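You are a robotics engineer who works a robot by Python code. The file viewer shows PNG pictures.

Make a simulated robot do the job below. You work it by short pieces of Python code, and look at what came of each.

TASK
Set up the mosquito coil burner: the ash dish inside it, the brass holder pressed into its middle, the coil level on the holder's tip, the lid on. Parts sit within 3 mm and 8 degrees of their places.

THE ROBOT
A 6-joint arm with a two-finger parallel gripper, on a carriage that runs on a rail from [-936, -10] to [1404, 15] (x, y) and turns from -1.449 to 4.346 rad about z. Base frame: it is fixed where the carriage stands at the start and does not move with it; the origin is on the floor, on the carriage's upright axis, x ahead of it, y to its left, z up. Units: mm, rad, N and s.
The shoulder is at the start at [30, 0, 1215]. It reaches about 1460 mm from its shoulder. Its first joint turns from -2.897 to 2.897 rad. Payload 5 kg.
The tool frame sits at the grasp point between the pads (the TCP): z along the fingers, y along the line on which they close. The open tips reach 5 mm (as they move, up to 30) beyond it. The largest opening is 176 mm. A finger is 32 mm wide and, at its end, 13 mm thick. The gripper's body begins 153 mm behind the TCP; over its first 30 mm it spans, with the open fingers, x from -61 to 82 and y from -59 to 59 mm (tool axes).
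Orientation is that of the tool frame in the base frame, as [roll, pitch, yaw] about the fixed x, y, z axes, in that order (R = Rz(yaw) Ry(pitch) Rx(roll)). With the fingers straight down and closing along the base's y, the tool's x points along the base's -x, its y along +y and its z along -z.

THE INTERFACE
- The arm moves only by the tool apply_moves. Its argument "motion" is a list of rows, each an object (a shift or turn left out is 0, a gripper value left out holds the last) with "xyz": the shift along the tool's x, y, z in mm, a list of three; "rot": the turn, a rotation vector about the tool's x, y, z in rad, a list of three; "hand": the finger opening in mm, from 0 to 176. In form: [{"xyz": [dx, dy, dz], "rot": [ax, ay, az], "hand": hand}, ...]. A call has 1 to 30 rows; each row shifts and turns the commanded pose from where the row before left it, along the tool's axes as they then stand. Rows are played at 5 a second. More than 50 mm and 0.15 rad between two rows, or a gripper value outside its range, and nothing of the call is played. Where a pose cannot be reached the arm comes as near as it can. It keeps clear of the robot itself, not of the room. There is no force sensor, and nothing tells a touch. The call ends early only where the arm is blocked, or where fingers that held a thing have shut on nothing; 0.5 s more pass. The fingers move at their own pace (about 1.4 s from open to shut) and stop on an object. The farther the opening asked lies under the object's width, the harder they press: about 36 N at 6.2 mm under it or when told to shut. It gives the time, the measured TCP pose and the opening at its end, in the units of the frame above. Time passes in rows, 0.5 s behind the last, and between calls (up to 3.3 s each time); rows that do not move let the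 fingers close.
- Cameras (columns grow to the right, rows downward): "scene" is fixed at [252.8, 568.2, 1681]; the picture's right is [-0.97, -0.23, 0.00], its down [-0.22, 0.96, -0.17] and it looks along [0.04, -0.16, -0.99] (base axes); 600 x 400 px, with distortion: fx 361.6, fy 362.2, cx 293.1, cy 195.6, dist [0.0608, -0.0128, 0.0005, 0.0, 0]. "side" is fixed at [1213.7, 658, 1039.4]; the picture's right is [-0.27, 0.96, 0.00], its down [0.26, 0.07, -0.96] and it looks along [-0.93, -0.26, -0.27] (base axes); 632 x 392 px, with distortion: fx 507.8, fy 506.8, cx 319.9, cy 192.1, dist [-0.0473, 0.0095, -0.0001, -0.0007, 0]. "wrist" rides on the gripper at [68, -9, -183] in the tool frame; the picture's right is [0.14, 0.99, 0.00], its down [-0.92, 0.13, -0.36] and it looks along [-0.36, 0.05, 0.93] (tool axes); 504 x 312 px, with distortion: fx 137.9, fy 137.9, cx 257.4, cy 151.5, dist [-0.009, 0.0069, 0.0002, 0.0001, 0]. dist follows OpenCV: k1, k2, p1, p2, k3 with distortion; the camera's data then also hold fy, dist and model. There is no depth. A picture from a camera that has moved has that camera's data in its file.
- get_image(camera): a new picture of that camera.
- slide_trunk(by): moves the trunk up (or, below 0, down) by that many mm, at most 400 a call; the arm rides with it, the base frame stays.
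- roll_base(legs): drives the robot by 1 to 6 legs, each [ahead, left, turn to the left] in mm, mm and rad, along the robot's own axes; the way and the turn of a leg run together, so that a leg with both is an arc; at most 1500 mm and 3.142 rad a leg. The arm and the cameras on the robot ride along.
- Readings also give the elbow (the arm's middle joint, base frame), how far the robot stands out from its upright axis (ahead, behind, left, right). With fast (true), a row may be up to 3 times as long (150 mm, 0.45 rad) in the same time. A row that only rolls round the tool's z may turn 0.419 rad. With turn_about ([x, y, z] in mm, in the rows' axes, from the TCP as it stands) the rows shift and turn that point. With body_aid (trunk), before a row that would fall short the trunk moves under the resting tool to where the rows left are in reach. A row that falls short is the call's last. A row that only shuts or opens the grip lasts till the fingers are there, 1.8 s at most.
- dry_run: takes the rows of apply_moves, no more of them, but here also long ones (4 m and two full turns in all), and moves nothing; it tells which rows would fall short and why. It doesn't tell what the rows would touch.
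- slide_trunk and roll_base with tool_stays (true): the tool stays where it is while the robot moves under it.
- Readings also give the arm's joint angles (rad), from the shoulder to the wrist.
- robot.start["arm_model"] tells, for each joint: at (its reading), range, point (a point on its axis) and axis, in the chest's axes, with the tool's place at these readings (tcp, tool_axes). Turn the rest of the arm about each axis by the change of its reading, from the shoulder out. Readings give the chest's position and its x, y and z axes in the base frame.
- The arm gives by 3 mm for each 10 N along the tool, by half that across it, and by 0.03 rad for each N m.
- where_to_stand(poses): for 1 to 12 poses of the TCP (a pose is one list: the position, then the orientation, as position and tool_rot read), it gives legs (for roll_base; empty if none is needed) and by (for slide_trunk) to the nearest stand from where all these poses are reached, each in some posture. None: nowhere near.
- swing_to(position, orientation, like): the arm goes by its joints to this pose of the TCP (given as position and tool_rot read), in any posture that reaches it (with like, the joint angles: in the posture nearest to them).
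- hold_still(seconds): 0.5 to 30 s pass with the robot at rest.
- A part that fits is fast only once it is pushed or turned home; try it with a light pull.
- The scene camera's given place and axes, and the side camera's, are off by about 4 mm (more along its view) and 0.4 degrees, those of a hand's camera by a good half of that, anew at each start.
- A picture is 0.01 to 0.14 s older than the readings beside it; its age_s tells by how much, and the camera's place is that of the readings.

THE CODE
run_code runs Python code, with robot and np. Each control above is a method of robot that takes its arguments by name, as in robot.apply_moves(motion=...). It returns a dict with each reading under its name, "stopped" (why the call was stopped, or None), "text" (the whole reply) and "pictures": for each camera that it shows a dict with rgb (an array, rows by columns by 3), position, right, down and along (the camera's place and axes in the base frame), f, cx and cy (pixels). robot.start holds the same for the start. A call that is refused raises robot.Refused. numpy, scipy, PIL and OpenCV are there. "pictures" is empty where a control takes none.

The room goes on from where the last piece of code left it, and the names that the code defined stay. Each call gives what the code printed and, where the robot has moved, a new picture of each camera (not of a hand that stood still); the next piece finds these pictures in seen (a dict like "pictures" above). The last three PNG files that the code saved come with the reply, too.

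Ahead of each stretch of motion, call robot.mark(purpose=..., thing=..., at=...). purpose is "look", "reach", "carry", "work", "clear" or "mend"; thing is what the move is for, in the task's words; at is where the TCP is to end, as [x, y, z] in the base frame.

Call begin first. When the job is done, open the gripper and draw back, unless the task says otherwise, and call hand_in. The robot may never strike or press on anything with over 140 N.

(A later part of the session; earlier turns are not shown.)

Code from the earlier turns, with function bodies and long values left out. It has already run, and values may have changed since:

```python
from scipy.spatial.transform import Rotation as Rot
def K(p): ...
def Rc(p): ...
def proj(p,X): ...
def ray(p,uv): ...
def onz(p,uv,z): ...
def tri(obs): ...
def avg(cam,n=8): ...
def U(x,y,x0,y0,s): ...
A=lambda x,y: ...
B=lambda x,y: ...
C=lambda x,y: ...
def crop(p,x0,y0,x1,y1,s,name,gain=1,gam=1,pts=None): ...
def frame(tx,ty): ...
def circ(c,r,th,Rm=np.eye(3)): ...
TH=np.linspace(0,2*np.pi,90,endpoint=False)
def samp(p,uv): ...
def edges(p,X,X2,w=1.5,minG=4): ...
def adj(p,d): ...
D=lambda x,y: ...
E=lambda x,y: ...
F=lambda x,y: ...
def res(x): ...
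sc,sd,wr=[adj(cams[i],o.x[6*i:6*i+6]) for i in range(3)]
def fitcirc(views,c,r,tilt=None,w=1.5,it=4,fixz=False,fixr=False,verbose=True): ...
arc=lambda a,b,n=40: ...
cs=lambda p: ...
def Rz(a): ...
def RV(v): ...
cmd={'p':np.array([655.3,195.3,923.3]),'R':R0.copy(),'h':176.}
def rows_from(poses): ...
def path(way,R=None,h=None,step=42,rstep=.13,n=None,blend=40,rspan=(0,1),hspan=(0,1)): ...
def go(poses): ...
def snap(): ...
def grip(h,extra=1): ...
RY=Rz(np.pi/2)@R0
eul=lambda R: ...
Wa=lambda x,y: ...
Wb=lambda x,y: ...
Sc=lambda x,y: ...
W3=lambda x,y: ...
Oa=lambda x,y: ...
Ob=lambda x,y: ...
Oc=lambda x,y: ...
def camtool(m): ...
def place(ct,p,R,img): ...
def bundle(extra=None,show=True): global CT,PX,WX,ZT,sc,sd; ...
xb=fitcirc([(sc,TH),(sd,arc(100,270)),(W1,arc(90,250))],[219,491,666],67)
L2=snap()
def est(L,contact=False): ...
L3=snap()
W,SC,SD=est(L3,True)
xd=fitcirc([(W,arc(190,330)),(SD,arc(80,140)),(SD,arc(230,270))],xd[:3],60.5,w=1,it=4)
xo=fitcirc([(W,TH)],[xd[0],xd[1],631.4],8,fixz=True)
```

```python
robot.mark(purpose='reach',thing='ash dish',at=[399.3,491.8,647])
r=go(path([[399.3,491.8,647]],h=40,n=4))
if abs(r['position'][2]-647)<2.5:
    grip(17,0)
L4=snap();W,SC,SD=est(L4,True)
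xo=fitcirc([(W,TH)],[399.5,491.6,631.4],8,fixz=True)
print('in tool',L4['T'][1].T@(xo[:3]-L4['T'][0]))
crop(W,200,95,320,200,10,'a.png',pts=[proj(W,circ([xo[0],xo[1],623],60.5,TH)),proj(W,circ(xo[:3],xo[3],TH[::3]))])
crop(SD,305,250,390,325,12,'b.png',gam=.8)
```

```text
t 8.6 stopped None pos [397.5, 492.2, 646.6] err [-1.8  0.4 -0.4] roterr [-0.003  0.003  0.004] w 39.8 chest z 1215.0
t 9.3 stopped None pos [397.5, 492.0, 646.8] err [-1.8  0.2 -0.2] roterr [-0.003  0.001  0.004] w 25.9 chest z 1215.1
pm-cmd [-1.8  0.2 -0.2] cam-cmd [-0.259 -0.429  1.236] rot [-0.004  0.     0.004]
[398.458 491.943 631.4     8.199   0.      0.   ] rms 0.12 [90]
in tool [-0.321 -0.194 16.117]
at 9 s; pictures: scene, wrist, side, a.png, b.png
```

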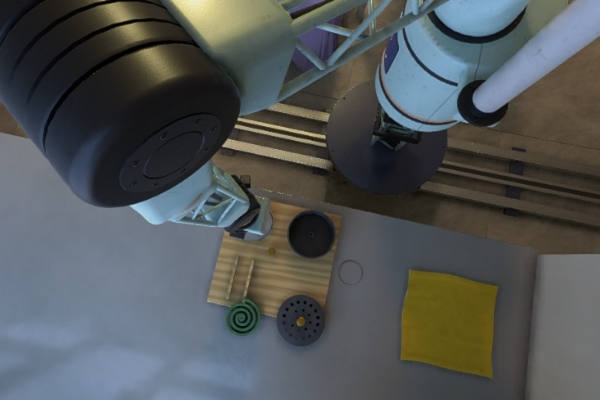

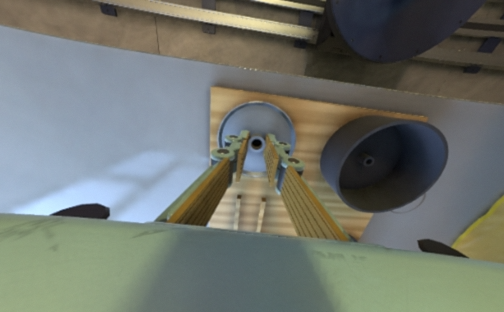

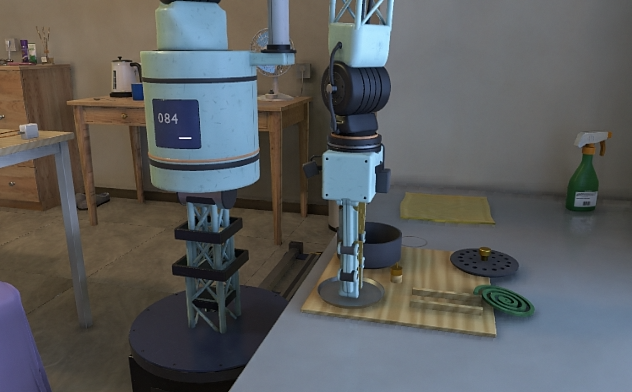

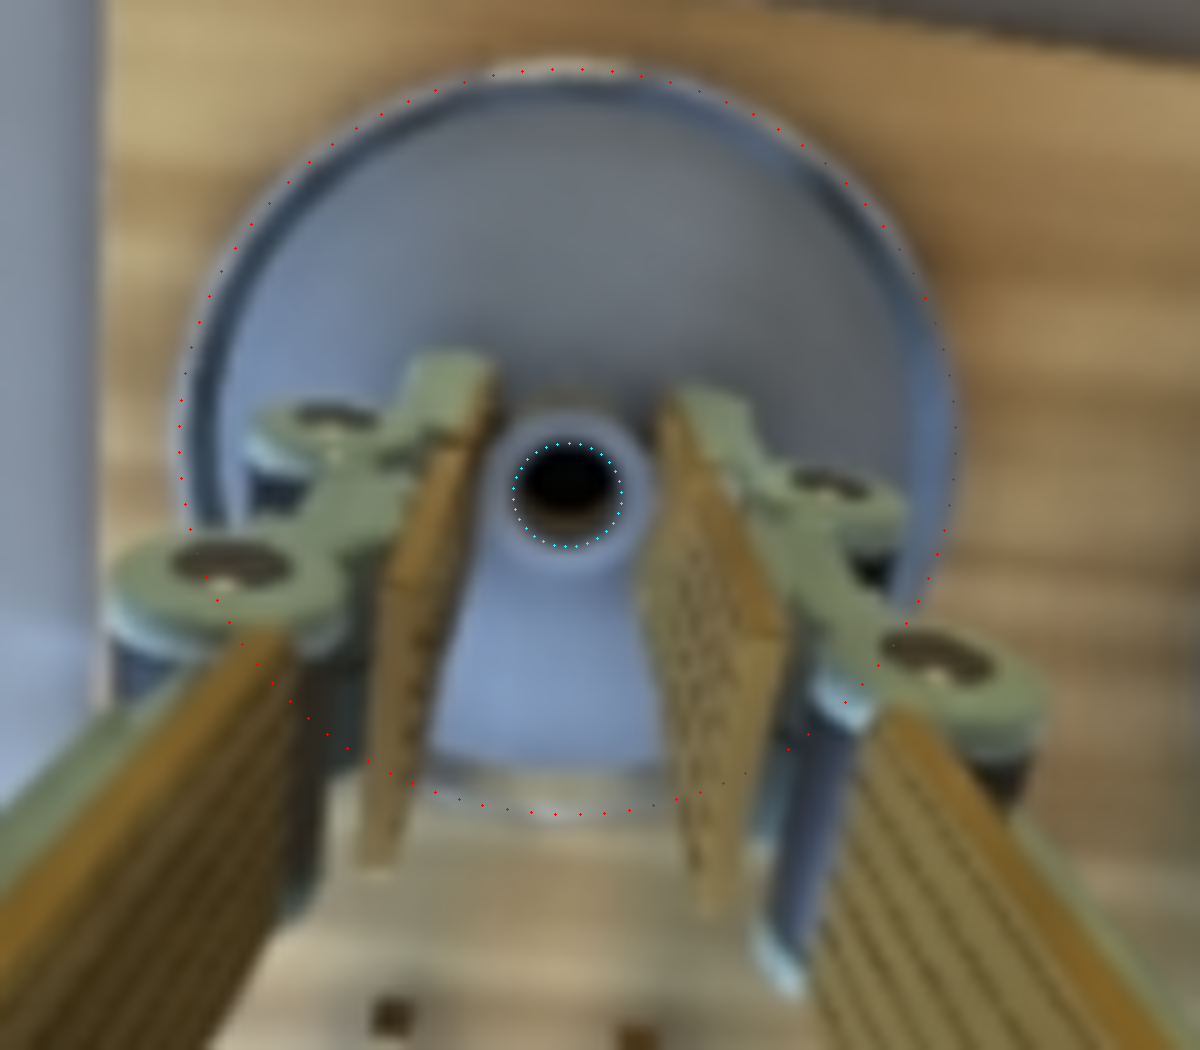

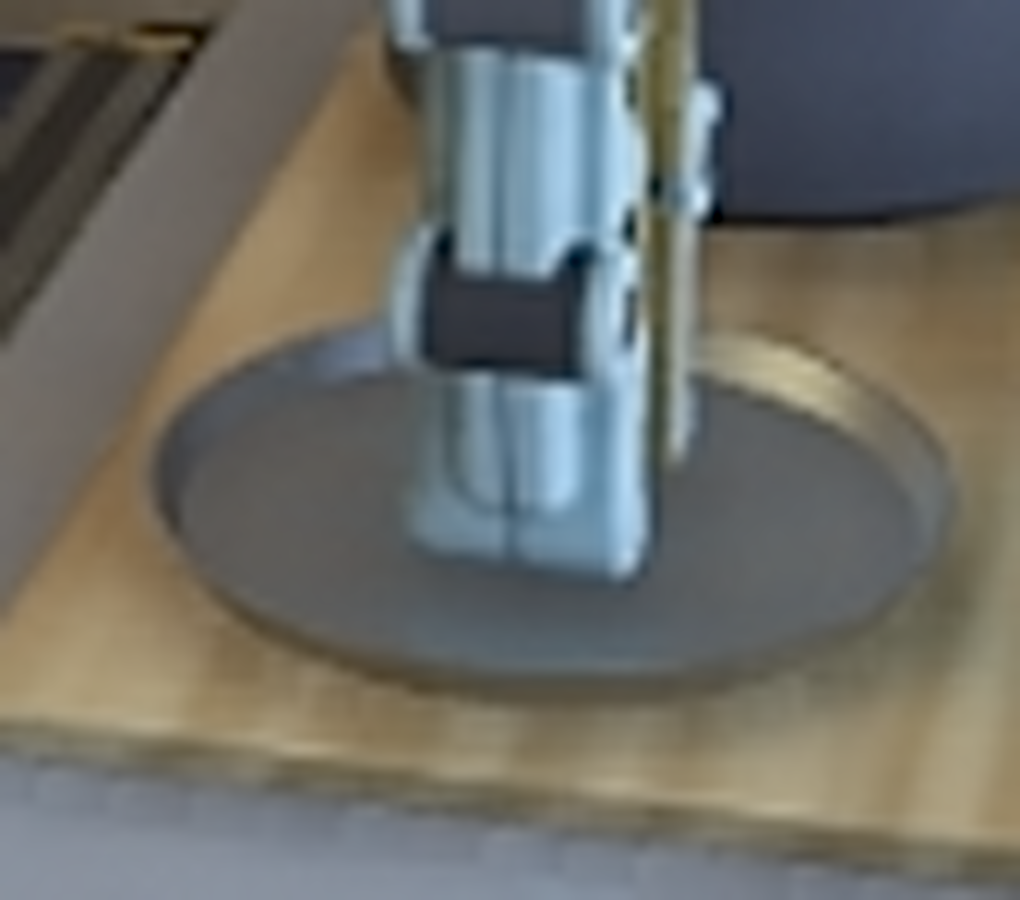

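```python
robot.mark(purpose='carry',thing='ash dish',at=[225.2,493.2,653])
go(path([[399.3,491.8,742],[225.2,493.2,742],[225.2,493.2,715]],blend=40,n=11))
L5=snap();W,SC,SD=est(L5)
p,R=L5['T']
xo=fitcirc([(W,TH)],p+R@[-.3,-.2,16.1],8,fixz=True);print('in tool',R.T@(xo[:3]-p))
xb2=fitcirc([(W,arc(190,350))],xb[:3],67.4,fixz=True)
crop(W,200,95,320,200,10,'a.png',pts=[proj(W,circ([xo[0],xo[1],xo[2]-8.4],60.5,TH)),proj(W,circ(xo[:3],xo[3],TH[::3])),proj(W,circ(xb[:3],xb[3],TH))])
crop(SD,325,200,415,280,12,'b.png',gam=.8,pts=[proj(SD,circ([xo[0],xo[1],xo[2]-8.4],60.5,TH)),proj(SD,circ(xb[:3],xb[3],TH))])
crop(W,150,130,230,230,10,'c.png')
```

```text
t 11.9 stopped None pos [224.9, 492.8, 715.9] err [-0.3 -0.4  0.9] roterr [-0.     0.002  0.001] w 25.9 chest z 1215.0
pm-cmd [-0.3 -0.4  0.9] cam-cmd [ 0.013 -0.082  1.339] rot [-0.001  0.001  0.001]
[225.309 493.157 699.646   8.241   0.      0.   ] rms 0.09 [90]
in tool [-0.135 -0.227 16.1  ]
[225.371 492.525 671.162  68.031   0.      0.   ] rms 0.09 [38]
at 12 s; pictures: scene, wrist, side, a.png, b.png, c.png
```

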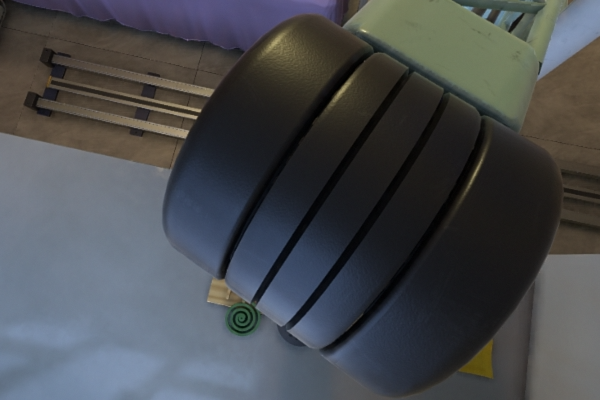

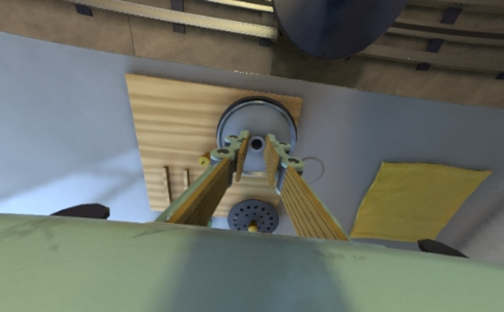

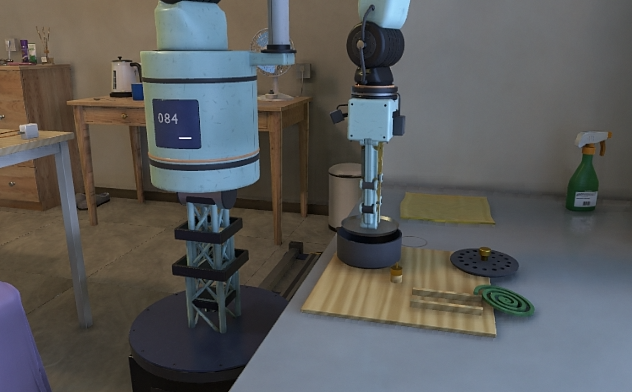

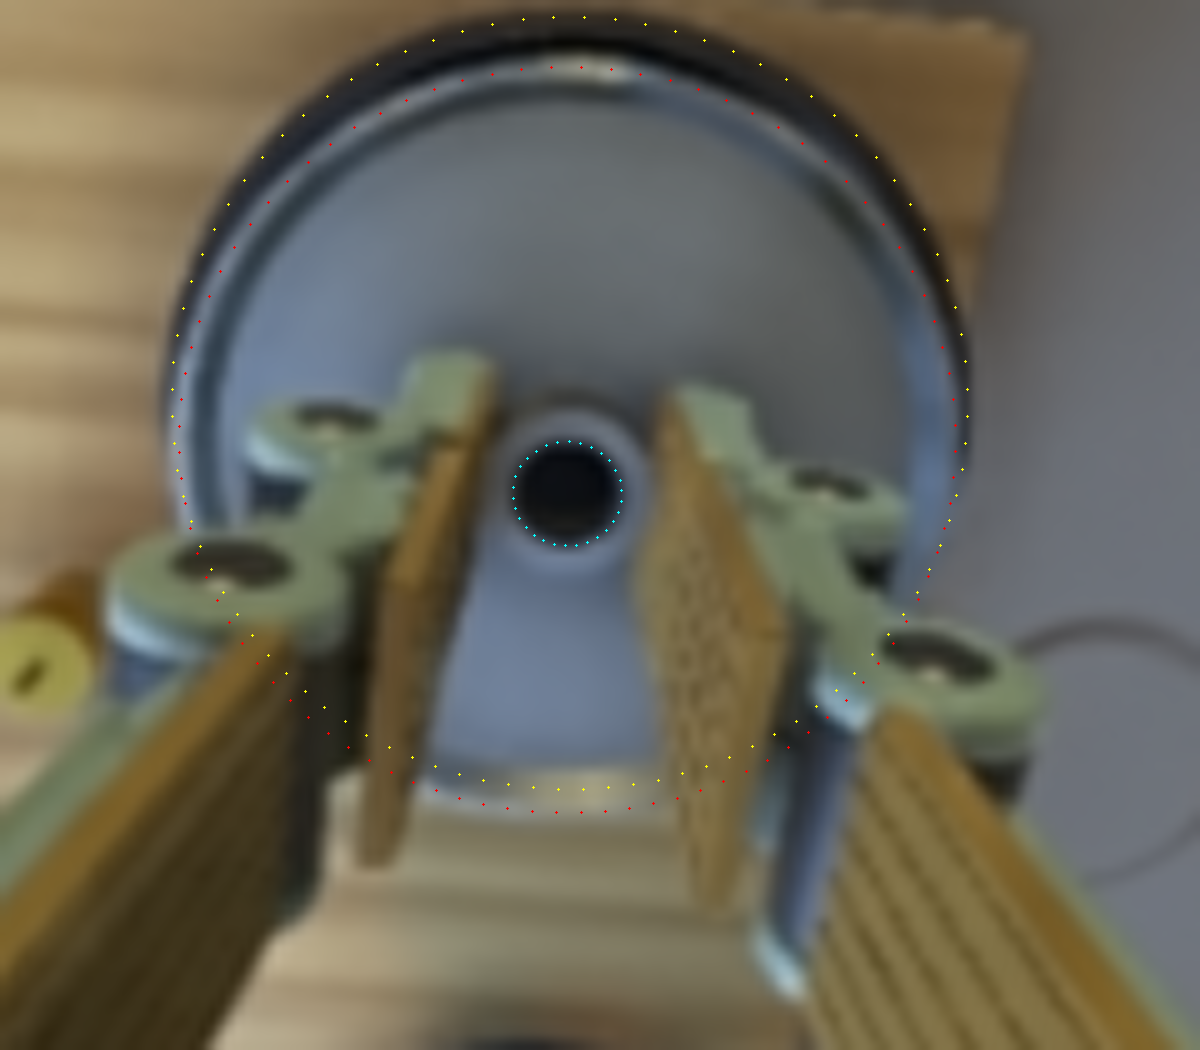

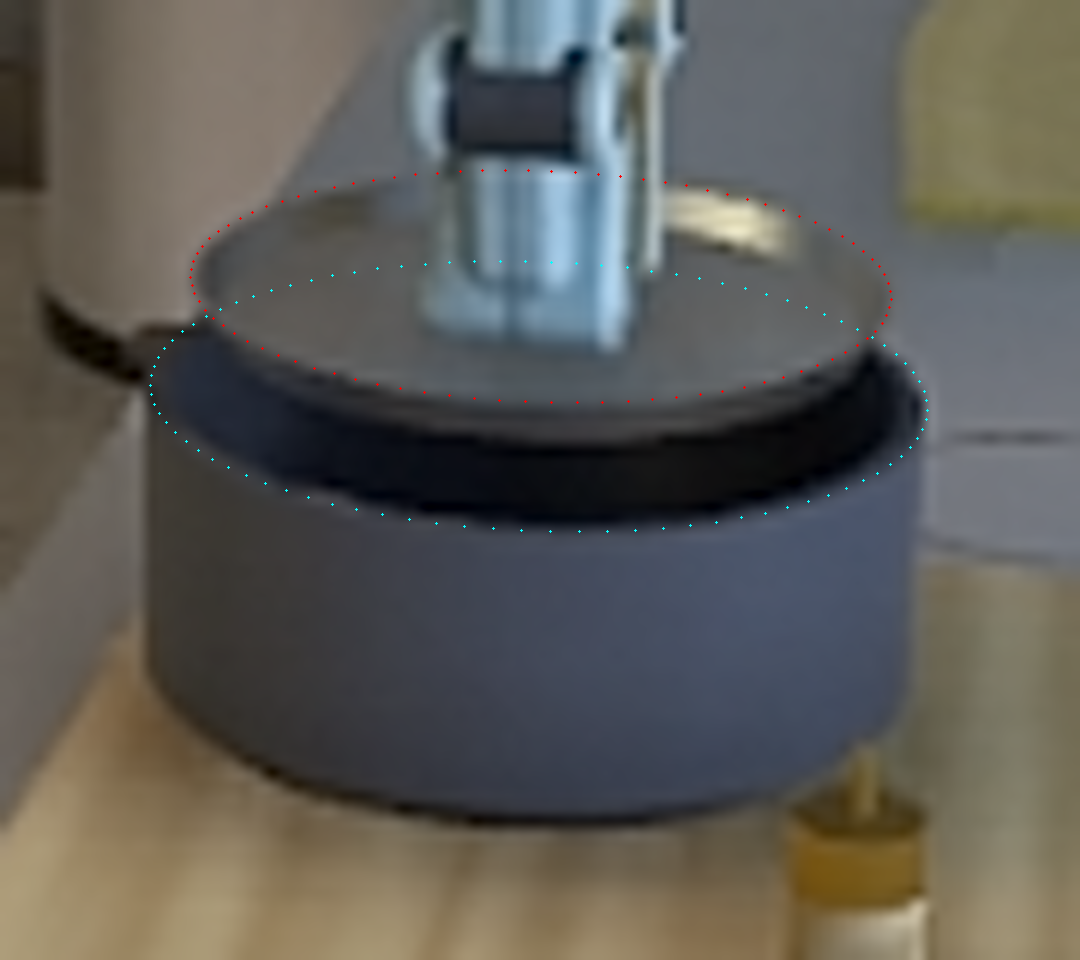

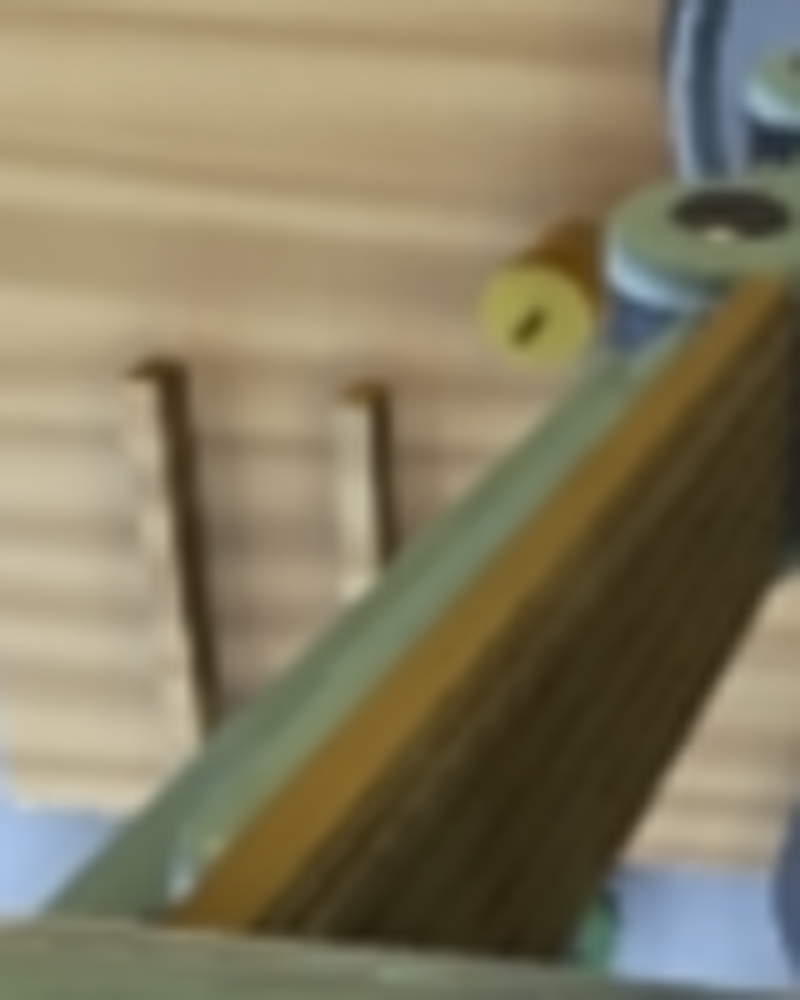

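```python
go(path([[225.2,492.7,675]],n=5))
L6=snap();W,SC,SD=est(L6)
p,R=L6['T']
xo=fitcirc([(W,TH)],p+R@[-.3,-.2,16.1],8,fixz=True);print('in tool',R.T@(xo[:3]-p))
xb2=fitcirc([(W,arc(185,355)),(W,arc(78,102,12))],xb[:3],67.4,fixz=True)
crop(W,195,85,325,205,9,'a.png',pts=[proj(W,circ([xo[0],xo[1],xo[2]-8.4],60.5,TH)),proj(W,circ(xo[:3],xo[3],TH[::3])),proj(W,circ(xb2[:3],xb2[3],TH))],gam=.7)
```

```text
t 13.4 stopped None pos [224.3, 492.8, 676.0] err [-0.9  0.1  1. ] roterr [ 0.    -0.001  0.001] w 25.9 chest z 1215.1
pm-cmd [-0.9  0.1  1. ] cam-cmd [ 2.052 -0.157  2.693] rot [-0.002 -0.     0.001]
[225.79  492.983 660.131   8.103   0.      0.   ] rms 0.09 [90]
in tool [-0.326 -0.199 16.1  ]
[224.486 492.491 671.162  67.953   0.      0.   ] rms 0.11 [40, 12]
at 13 s; pictures: scene, wrist, side, a.png
```

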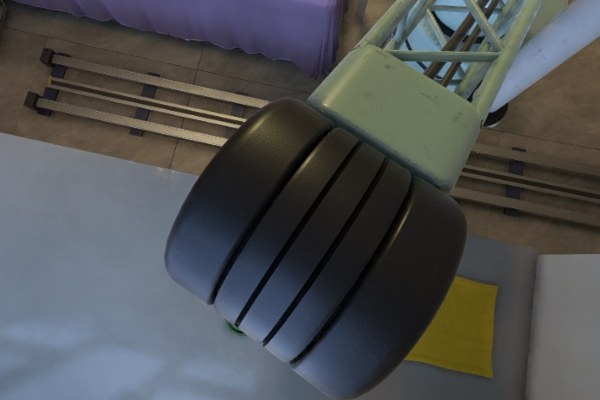

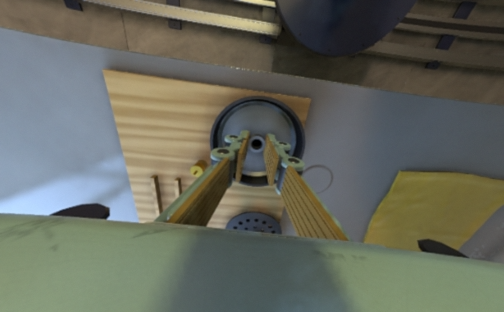

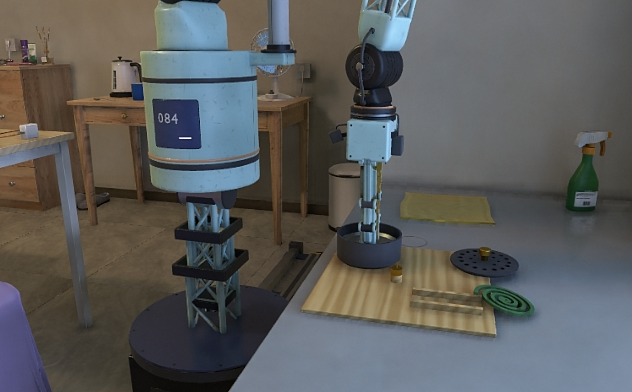

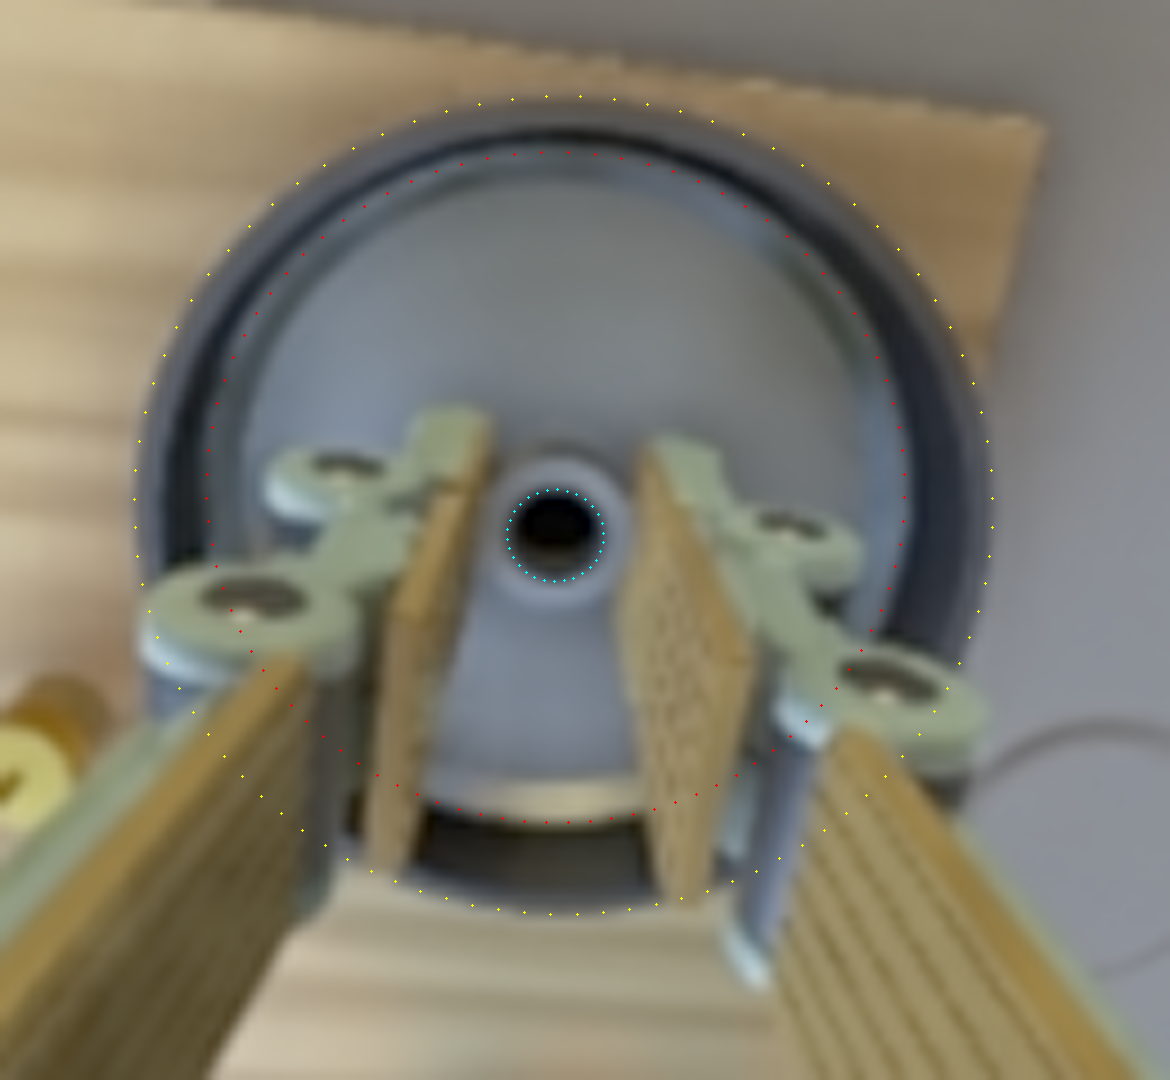

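```python
r=go(path([[224.1,492.3,672.5],[224.1,492.3,664]],n=4,blend=1))
if r['position'][2]-664<2.8:
    go(path([[224.1,492.3,652]],n=4))
L7=snap();W,SC,SD=est(L7,True)
p,R=L7['T']
xo=fitcirc([(W,TH)],p+R@[-.3,-.2,16.1],8,fixz=True);print('in tool',R.T@(xo[:3]-p))
xb2=fitcirc([(W,arc(185,355)),(W,arc(82,98,12))],xb[:3],67.9,fixz=True)
crop(W,195,85,325,205,9,'a.png',pts=[proj(W,circ([xo[0],xo[1],xo[2]-8.4],60.5,TH)),proj(W,circ(xo[:3],xo[3],TH[::3])),proj(W,circ(xb2[:3],xb2[3],TH))],gam=.7)
```

```text
t 14.5 stopped None pos [223.3, 491.7, 663.2] err [-0.8 -0.6 -0.8] roterr [ 0.    -0.001  0.001] w 25.9 chest z 1215.0
t 15.6 stopped None pos [223.5, 492.3, 652.9] err [-0.6  0.   0.9] roterr [-0.001  0.002 -0.001] w 25.9 chest z 1215.0
pm-cmd [-0.6  0.   0.9] cam-cmd [0.701 0.617 0.35 ] rot [-0.002  0.    -0.   ]
[224.381 492.64  636.524   8.384   0.      0.   ] rms 0.09 [90]
in tool [-0.068 -0.236 16.101]
[224.275 492.895 671.162  67.963   0.      0.   ] rms 0.12 [40, 12]
at 16 s; pictures: scene, wrist, side, a.png
```

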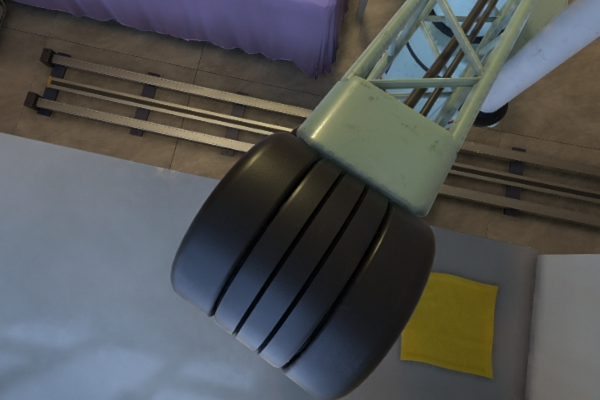

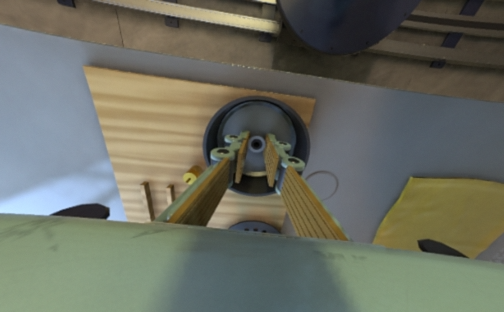

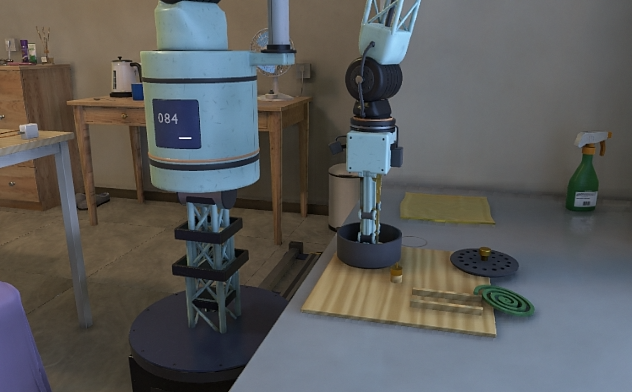

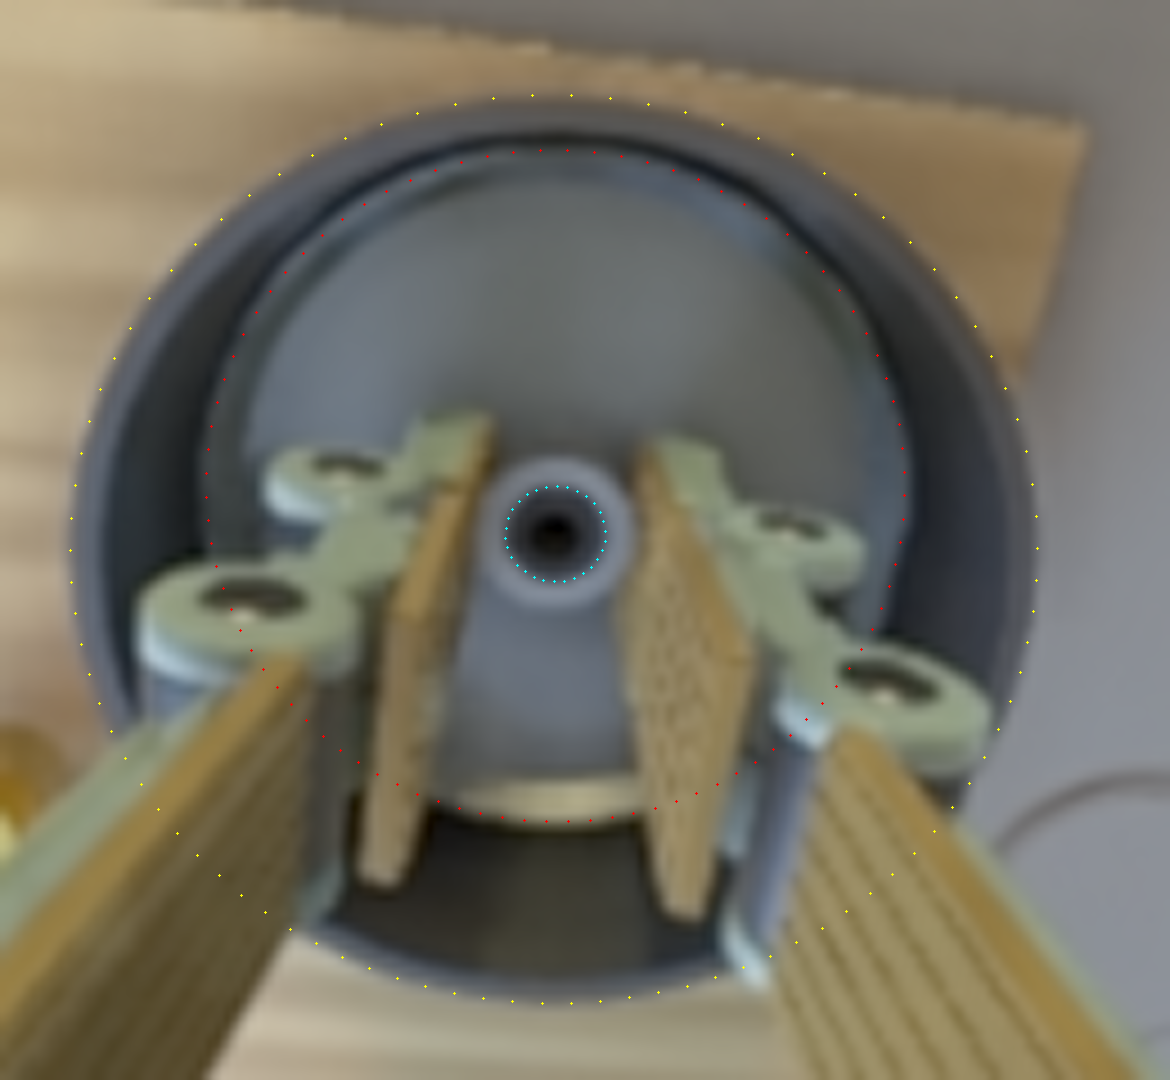

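```python
robot.mark(purpose='clear',thing='ash dish',at=[224.1,492.3,715])
grip(40,0)
robot.mark(purpose='reach',thing='brass holder',at=[324,563.7,659])
go(path([[224.1,492.3,735],[324,563.7,735],[324,563.7,692]],blend=35,n=10))
L8=snap();W,SC,SD=est(L8)
xh=fitcirc([(W,TH)],PX['hold'],11,fixz=True)
xb2=fitcirc([(W,arc(150,260))],xb[:3],67.9,fixz=True,fixr=True)
crop(W,200,60,370,190,7,'a.png',pts=[proj(W,circ(xh[:3],xh[3],TH[::3])),proj(W,circ([224.3,492.7,636.5],13,TH[::3])),proj(W,circ(xb2[:3],xb2[3],TH))],gam=.8)
crop(sd,380,255,415,290,28,'b.png',gam=.8,pts=[proj(sd,circ([xh[0],xh[1],z],xh[3],TH[::2])) for z in(642.2,630,614.4)]+[proj(sd,[[xh[0],xh[1],z] for z in(642.2,648,654,660)])])
```

```text
t 16.1 stopped None pos [223.5, 492.4, 653.0] err [-0.6  0.1  1. ] roterr [-0.001  0.002 -0.001] w 40.0 chest z 1215.1
t 18.5 stopped None pos [324.4, 562.7, 692.3] err [ 0.4 -1.   0.3] roterr [-0.001  0.003  0.001] w 40.0 chest z 1215.1
pm-cmd [ 0.4 -1.   0.3] cam-cmd [ 0.043 -0.327  0.283] rot [-0.002  0.001  0.001]
[323.503 563.638 642.179  11.133   0.      0.   ] rms 0.4 [78]
[224.156 493.682 671.162  67.9     0.      0.   ] rms 0.08 [40]
at 19 s; pictures: scene, wrist, side, a.png, b.png
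```

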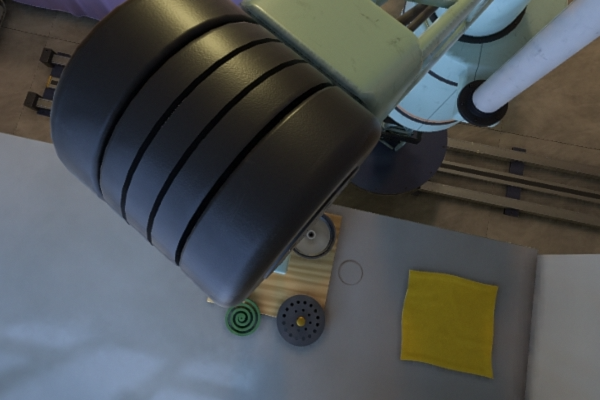

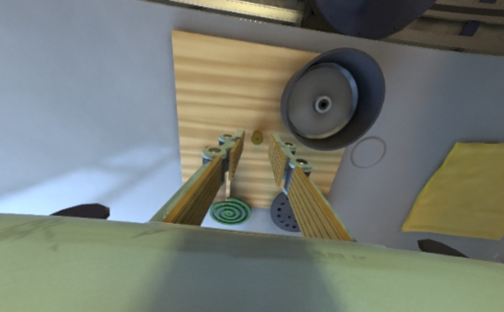

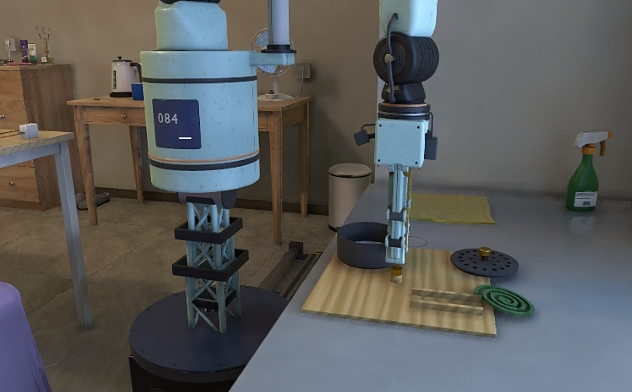

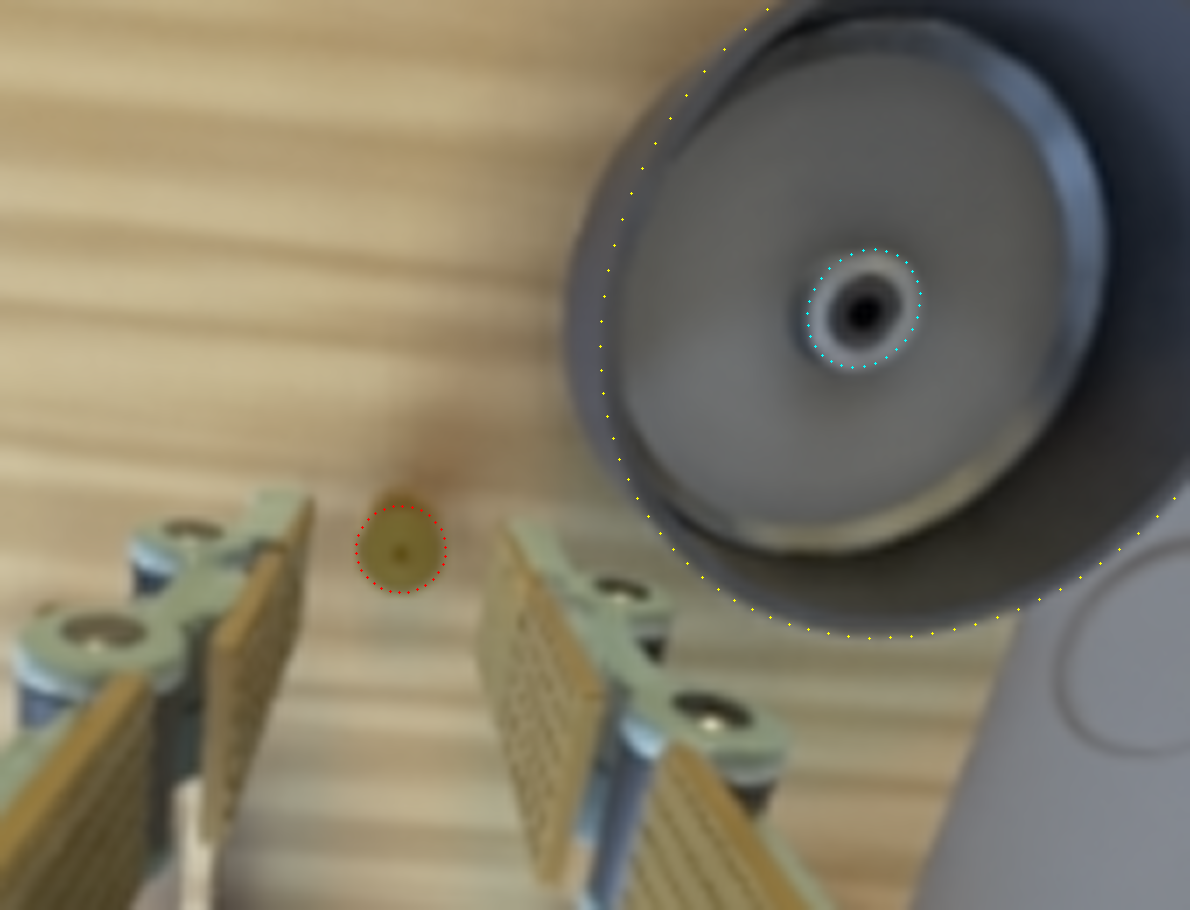

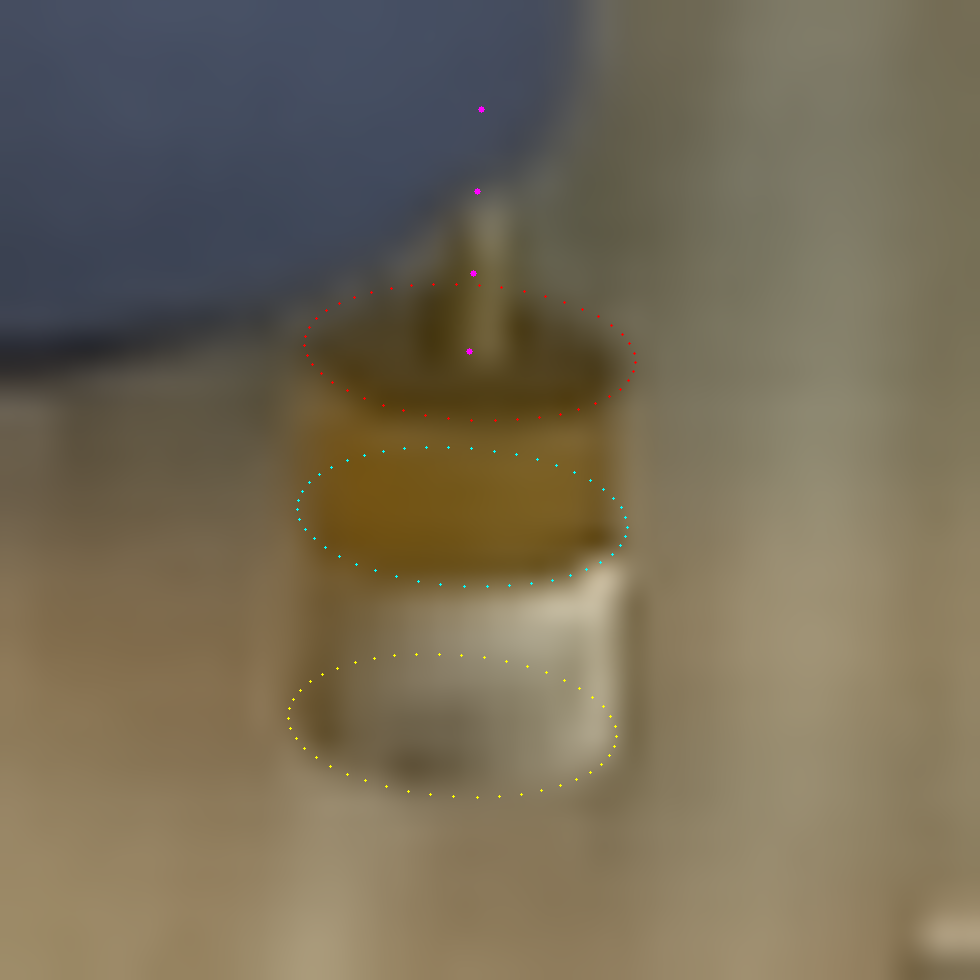

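```python
robot.mark(purpose='reach',thing='brass holder',at=[323.5,564.2,659.5])
r=go(path([[323.5,564.2,659.5]],h=34,n=5,hspan=(.2,.8)))
if abs(r['position'][2]-659.5)<2.5:
    grip(13,0)
L9=snap();W,SC,SD=est(L9,True);p,R=L9['T']
xh=fitcirc([(W,TH)],[323.5,564,642.2],11,fixz=True);print('in tool',R.T@(xh[:3]-p))
crop(W,225,115,290,170,16,'a.png',pts=[proj(W,circ(xh[:3],xh[3],TH[::3]))],gam=.8)
crop(SD,370,240,425,295,16,'b.png',gam=.8)
```

```text
t 19.9 stopped None pos [323.9, 564.8, 659.9] err [0.4 0.6 0.4] roterr [-0.001  0.003 -0.001] w 34.1 chest z 1215.1
t 21.1 stopped None pos [323.7, 564.8, 659.9] err [0.2 0.6 0.4] roterr [-0.001  0.003 -0.001] w 22.0 chest z 1215.1
pm-cmd [0.2 0.6 0.4] cam-cmd [1.426 0.565 0.776] rot [-0.002  0.001 -0.001]
[324.253 564.631 642.2    10.97    0.      0.   ] rms 0.24 [66]
in tool [ 0.115  0.035 17.889]
at 21 s; pictures: scene, wrist, side, a.png, b.png
```

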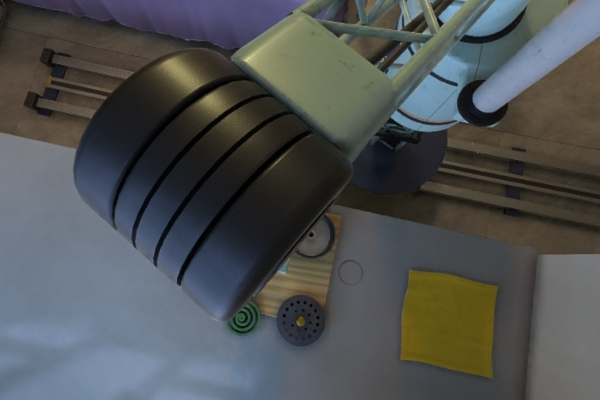

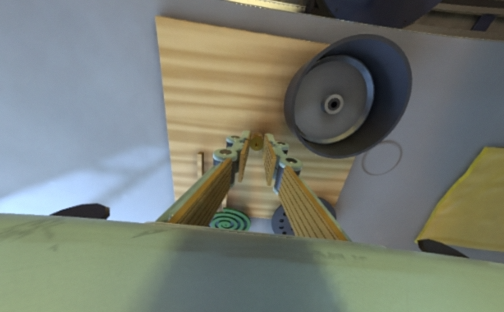

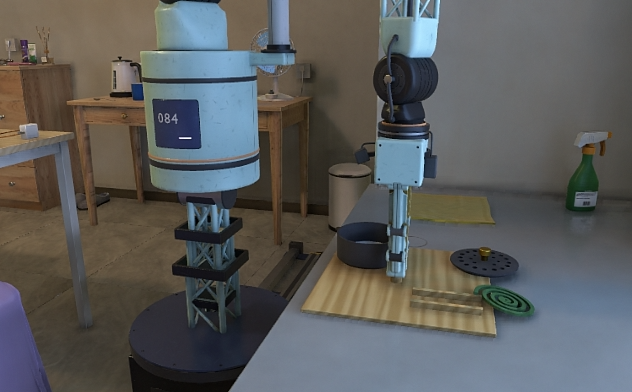

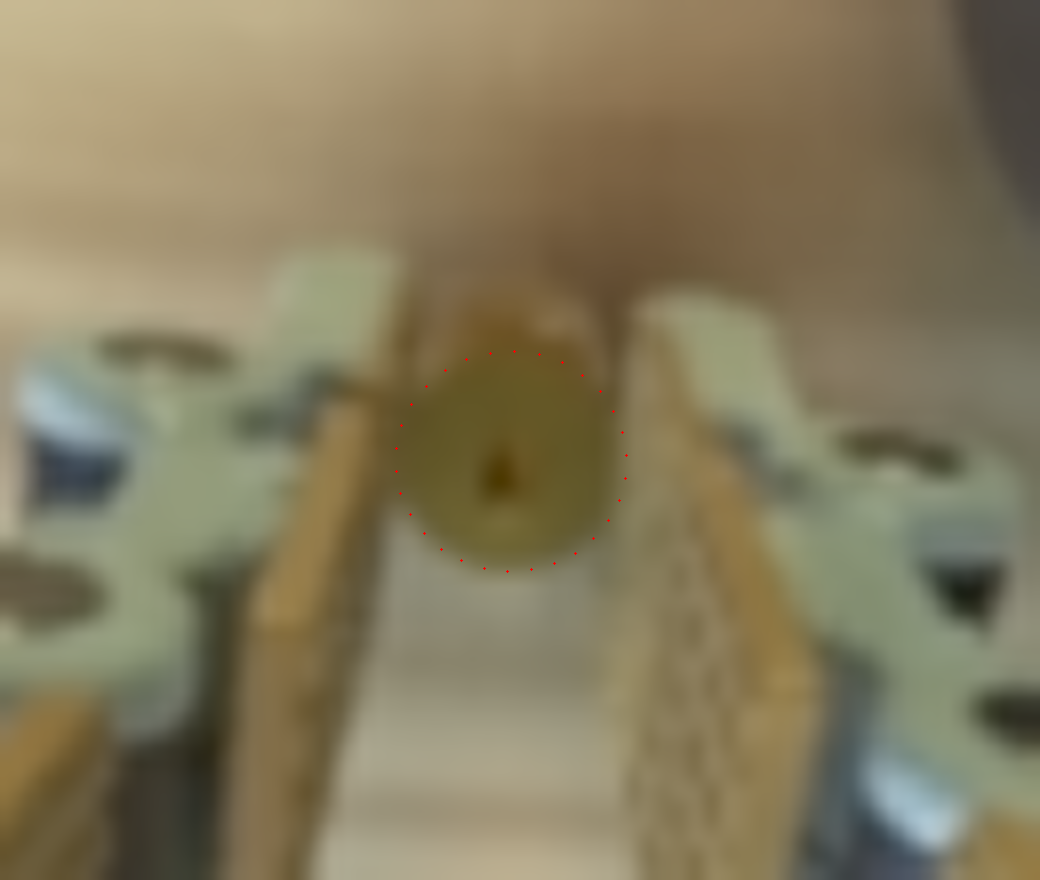

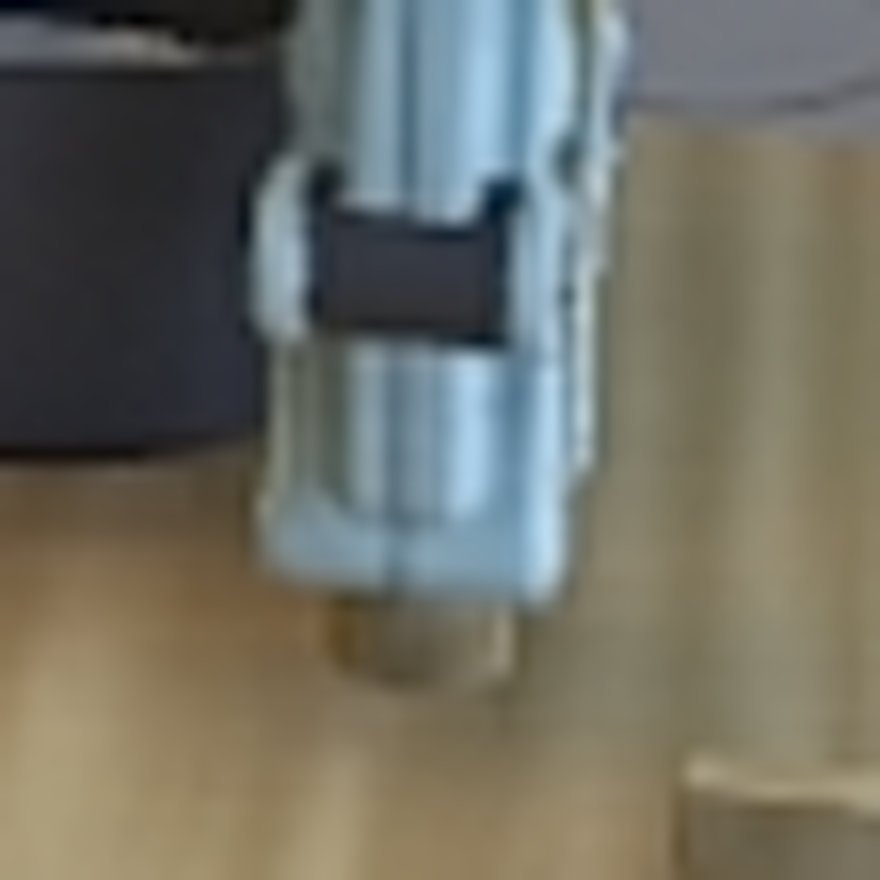

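```python
robot.mark(purpose='carry',thing='brass holder',at=[224.2,492.6,686])
c=cmd['p'].copy()
pre=[(c+[0,0,d],RY,None) for d in(3,10)]
cmd['p']=pre[-1][0];ps=path([[323.5,564.2,745],[224.2,492.6,745],[224.2,492.6,715]],blend=35,n=9);cmd['p']=c
go(pre+ps)
L10=snap();W,SC,SD=est(L10);p,R=L10['T']
xh=fitcirc([(W,arc(-10,190))],p+R@[0,0,17.9],11,fixz=True,fixr=True);print('in tool',R.T@(xh[:3]-p))
xb2=fitcirc([(W,arc(200,340)),(W,arc(82,98,12))],xb[:3],67.9,fixz=True)
crop(W,205,90,310,185,11,'a.png',pts=[proj(W,circ(xh[:3],xh[3],TH[::3])),proj(W,circ([224.3,492.7,636.5],13,TH[::3])),proj(W,circ(xb2[:3],xb2[3],TH))],gam=.8)
crop(SD,345,205,395,255,18,'b.png',gam=.8,pts=[proj(SD,[p+R@[0,0,z] for z in(30,35,40,45,50)])])
```

```text
t 23.8 stopped None pos [222.6, 492.0, 716.0] err [-1.6 -0.6  1. ] roterr [-0.001  0.003 -0.001] w 22.0 chest z 1215.1
pm-cmd [-1.6 -0.6  1. ] cam-cmd [-0.71   0.357  0.323] rot [-0.002  0.003 -0.001]
[223.521 492.174 697.541  11.      0.      0.   ] rms 0.23 [35]
in tool [ 0.318 -0.139 17.9  ]
[224.573 493.65  671.162  68.256   0.      0.   ] rms 0.11 [40, 12]
at 24 s; pictures: scene, wrist, side, a.png, b.png
```

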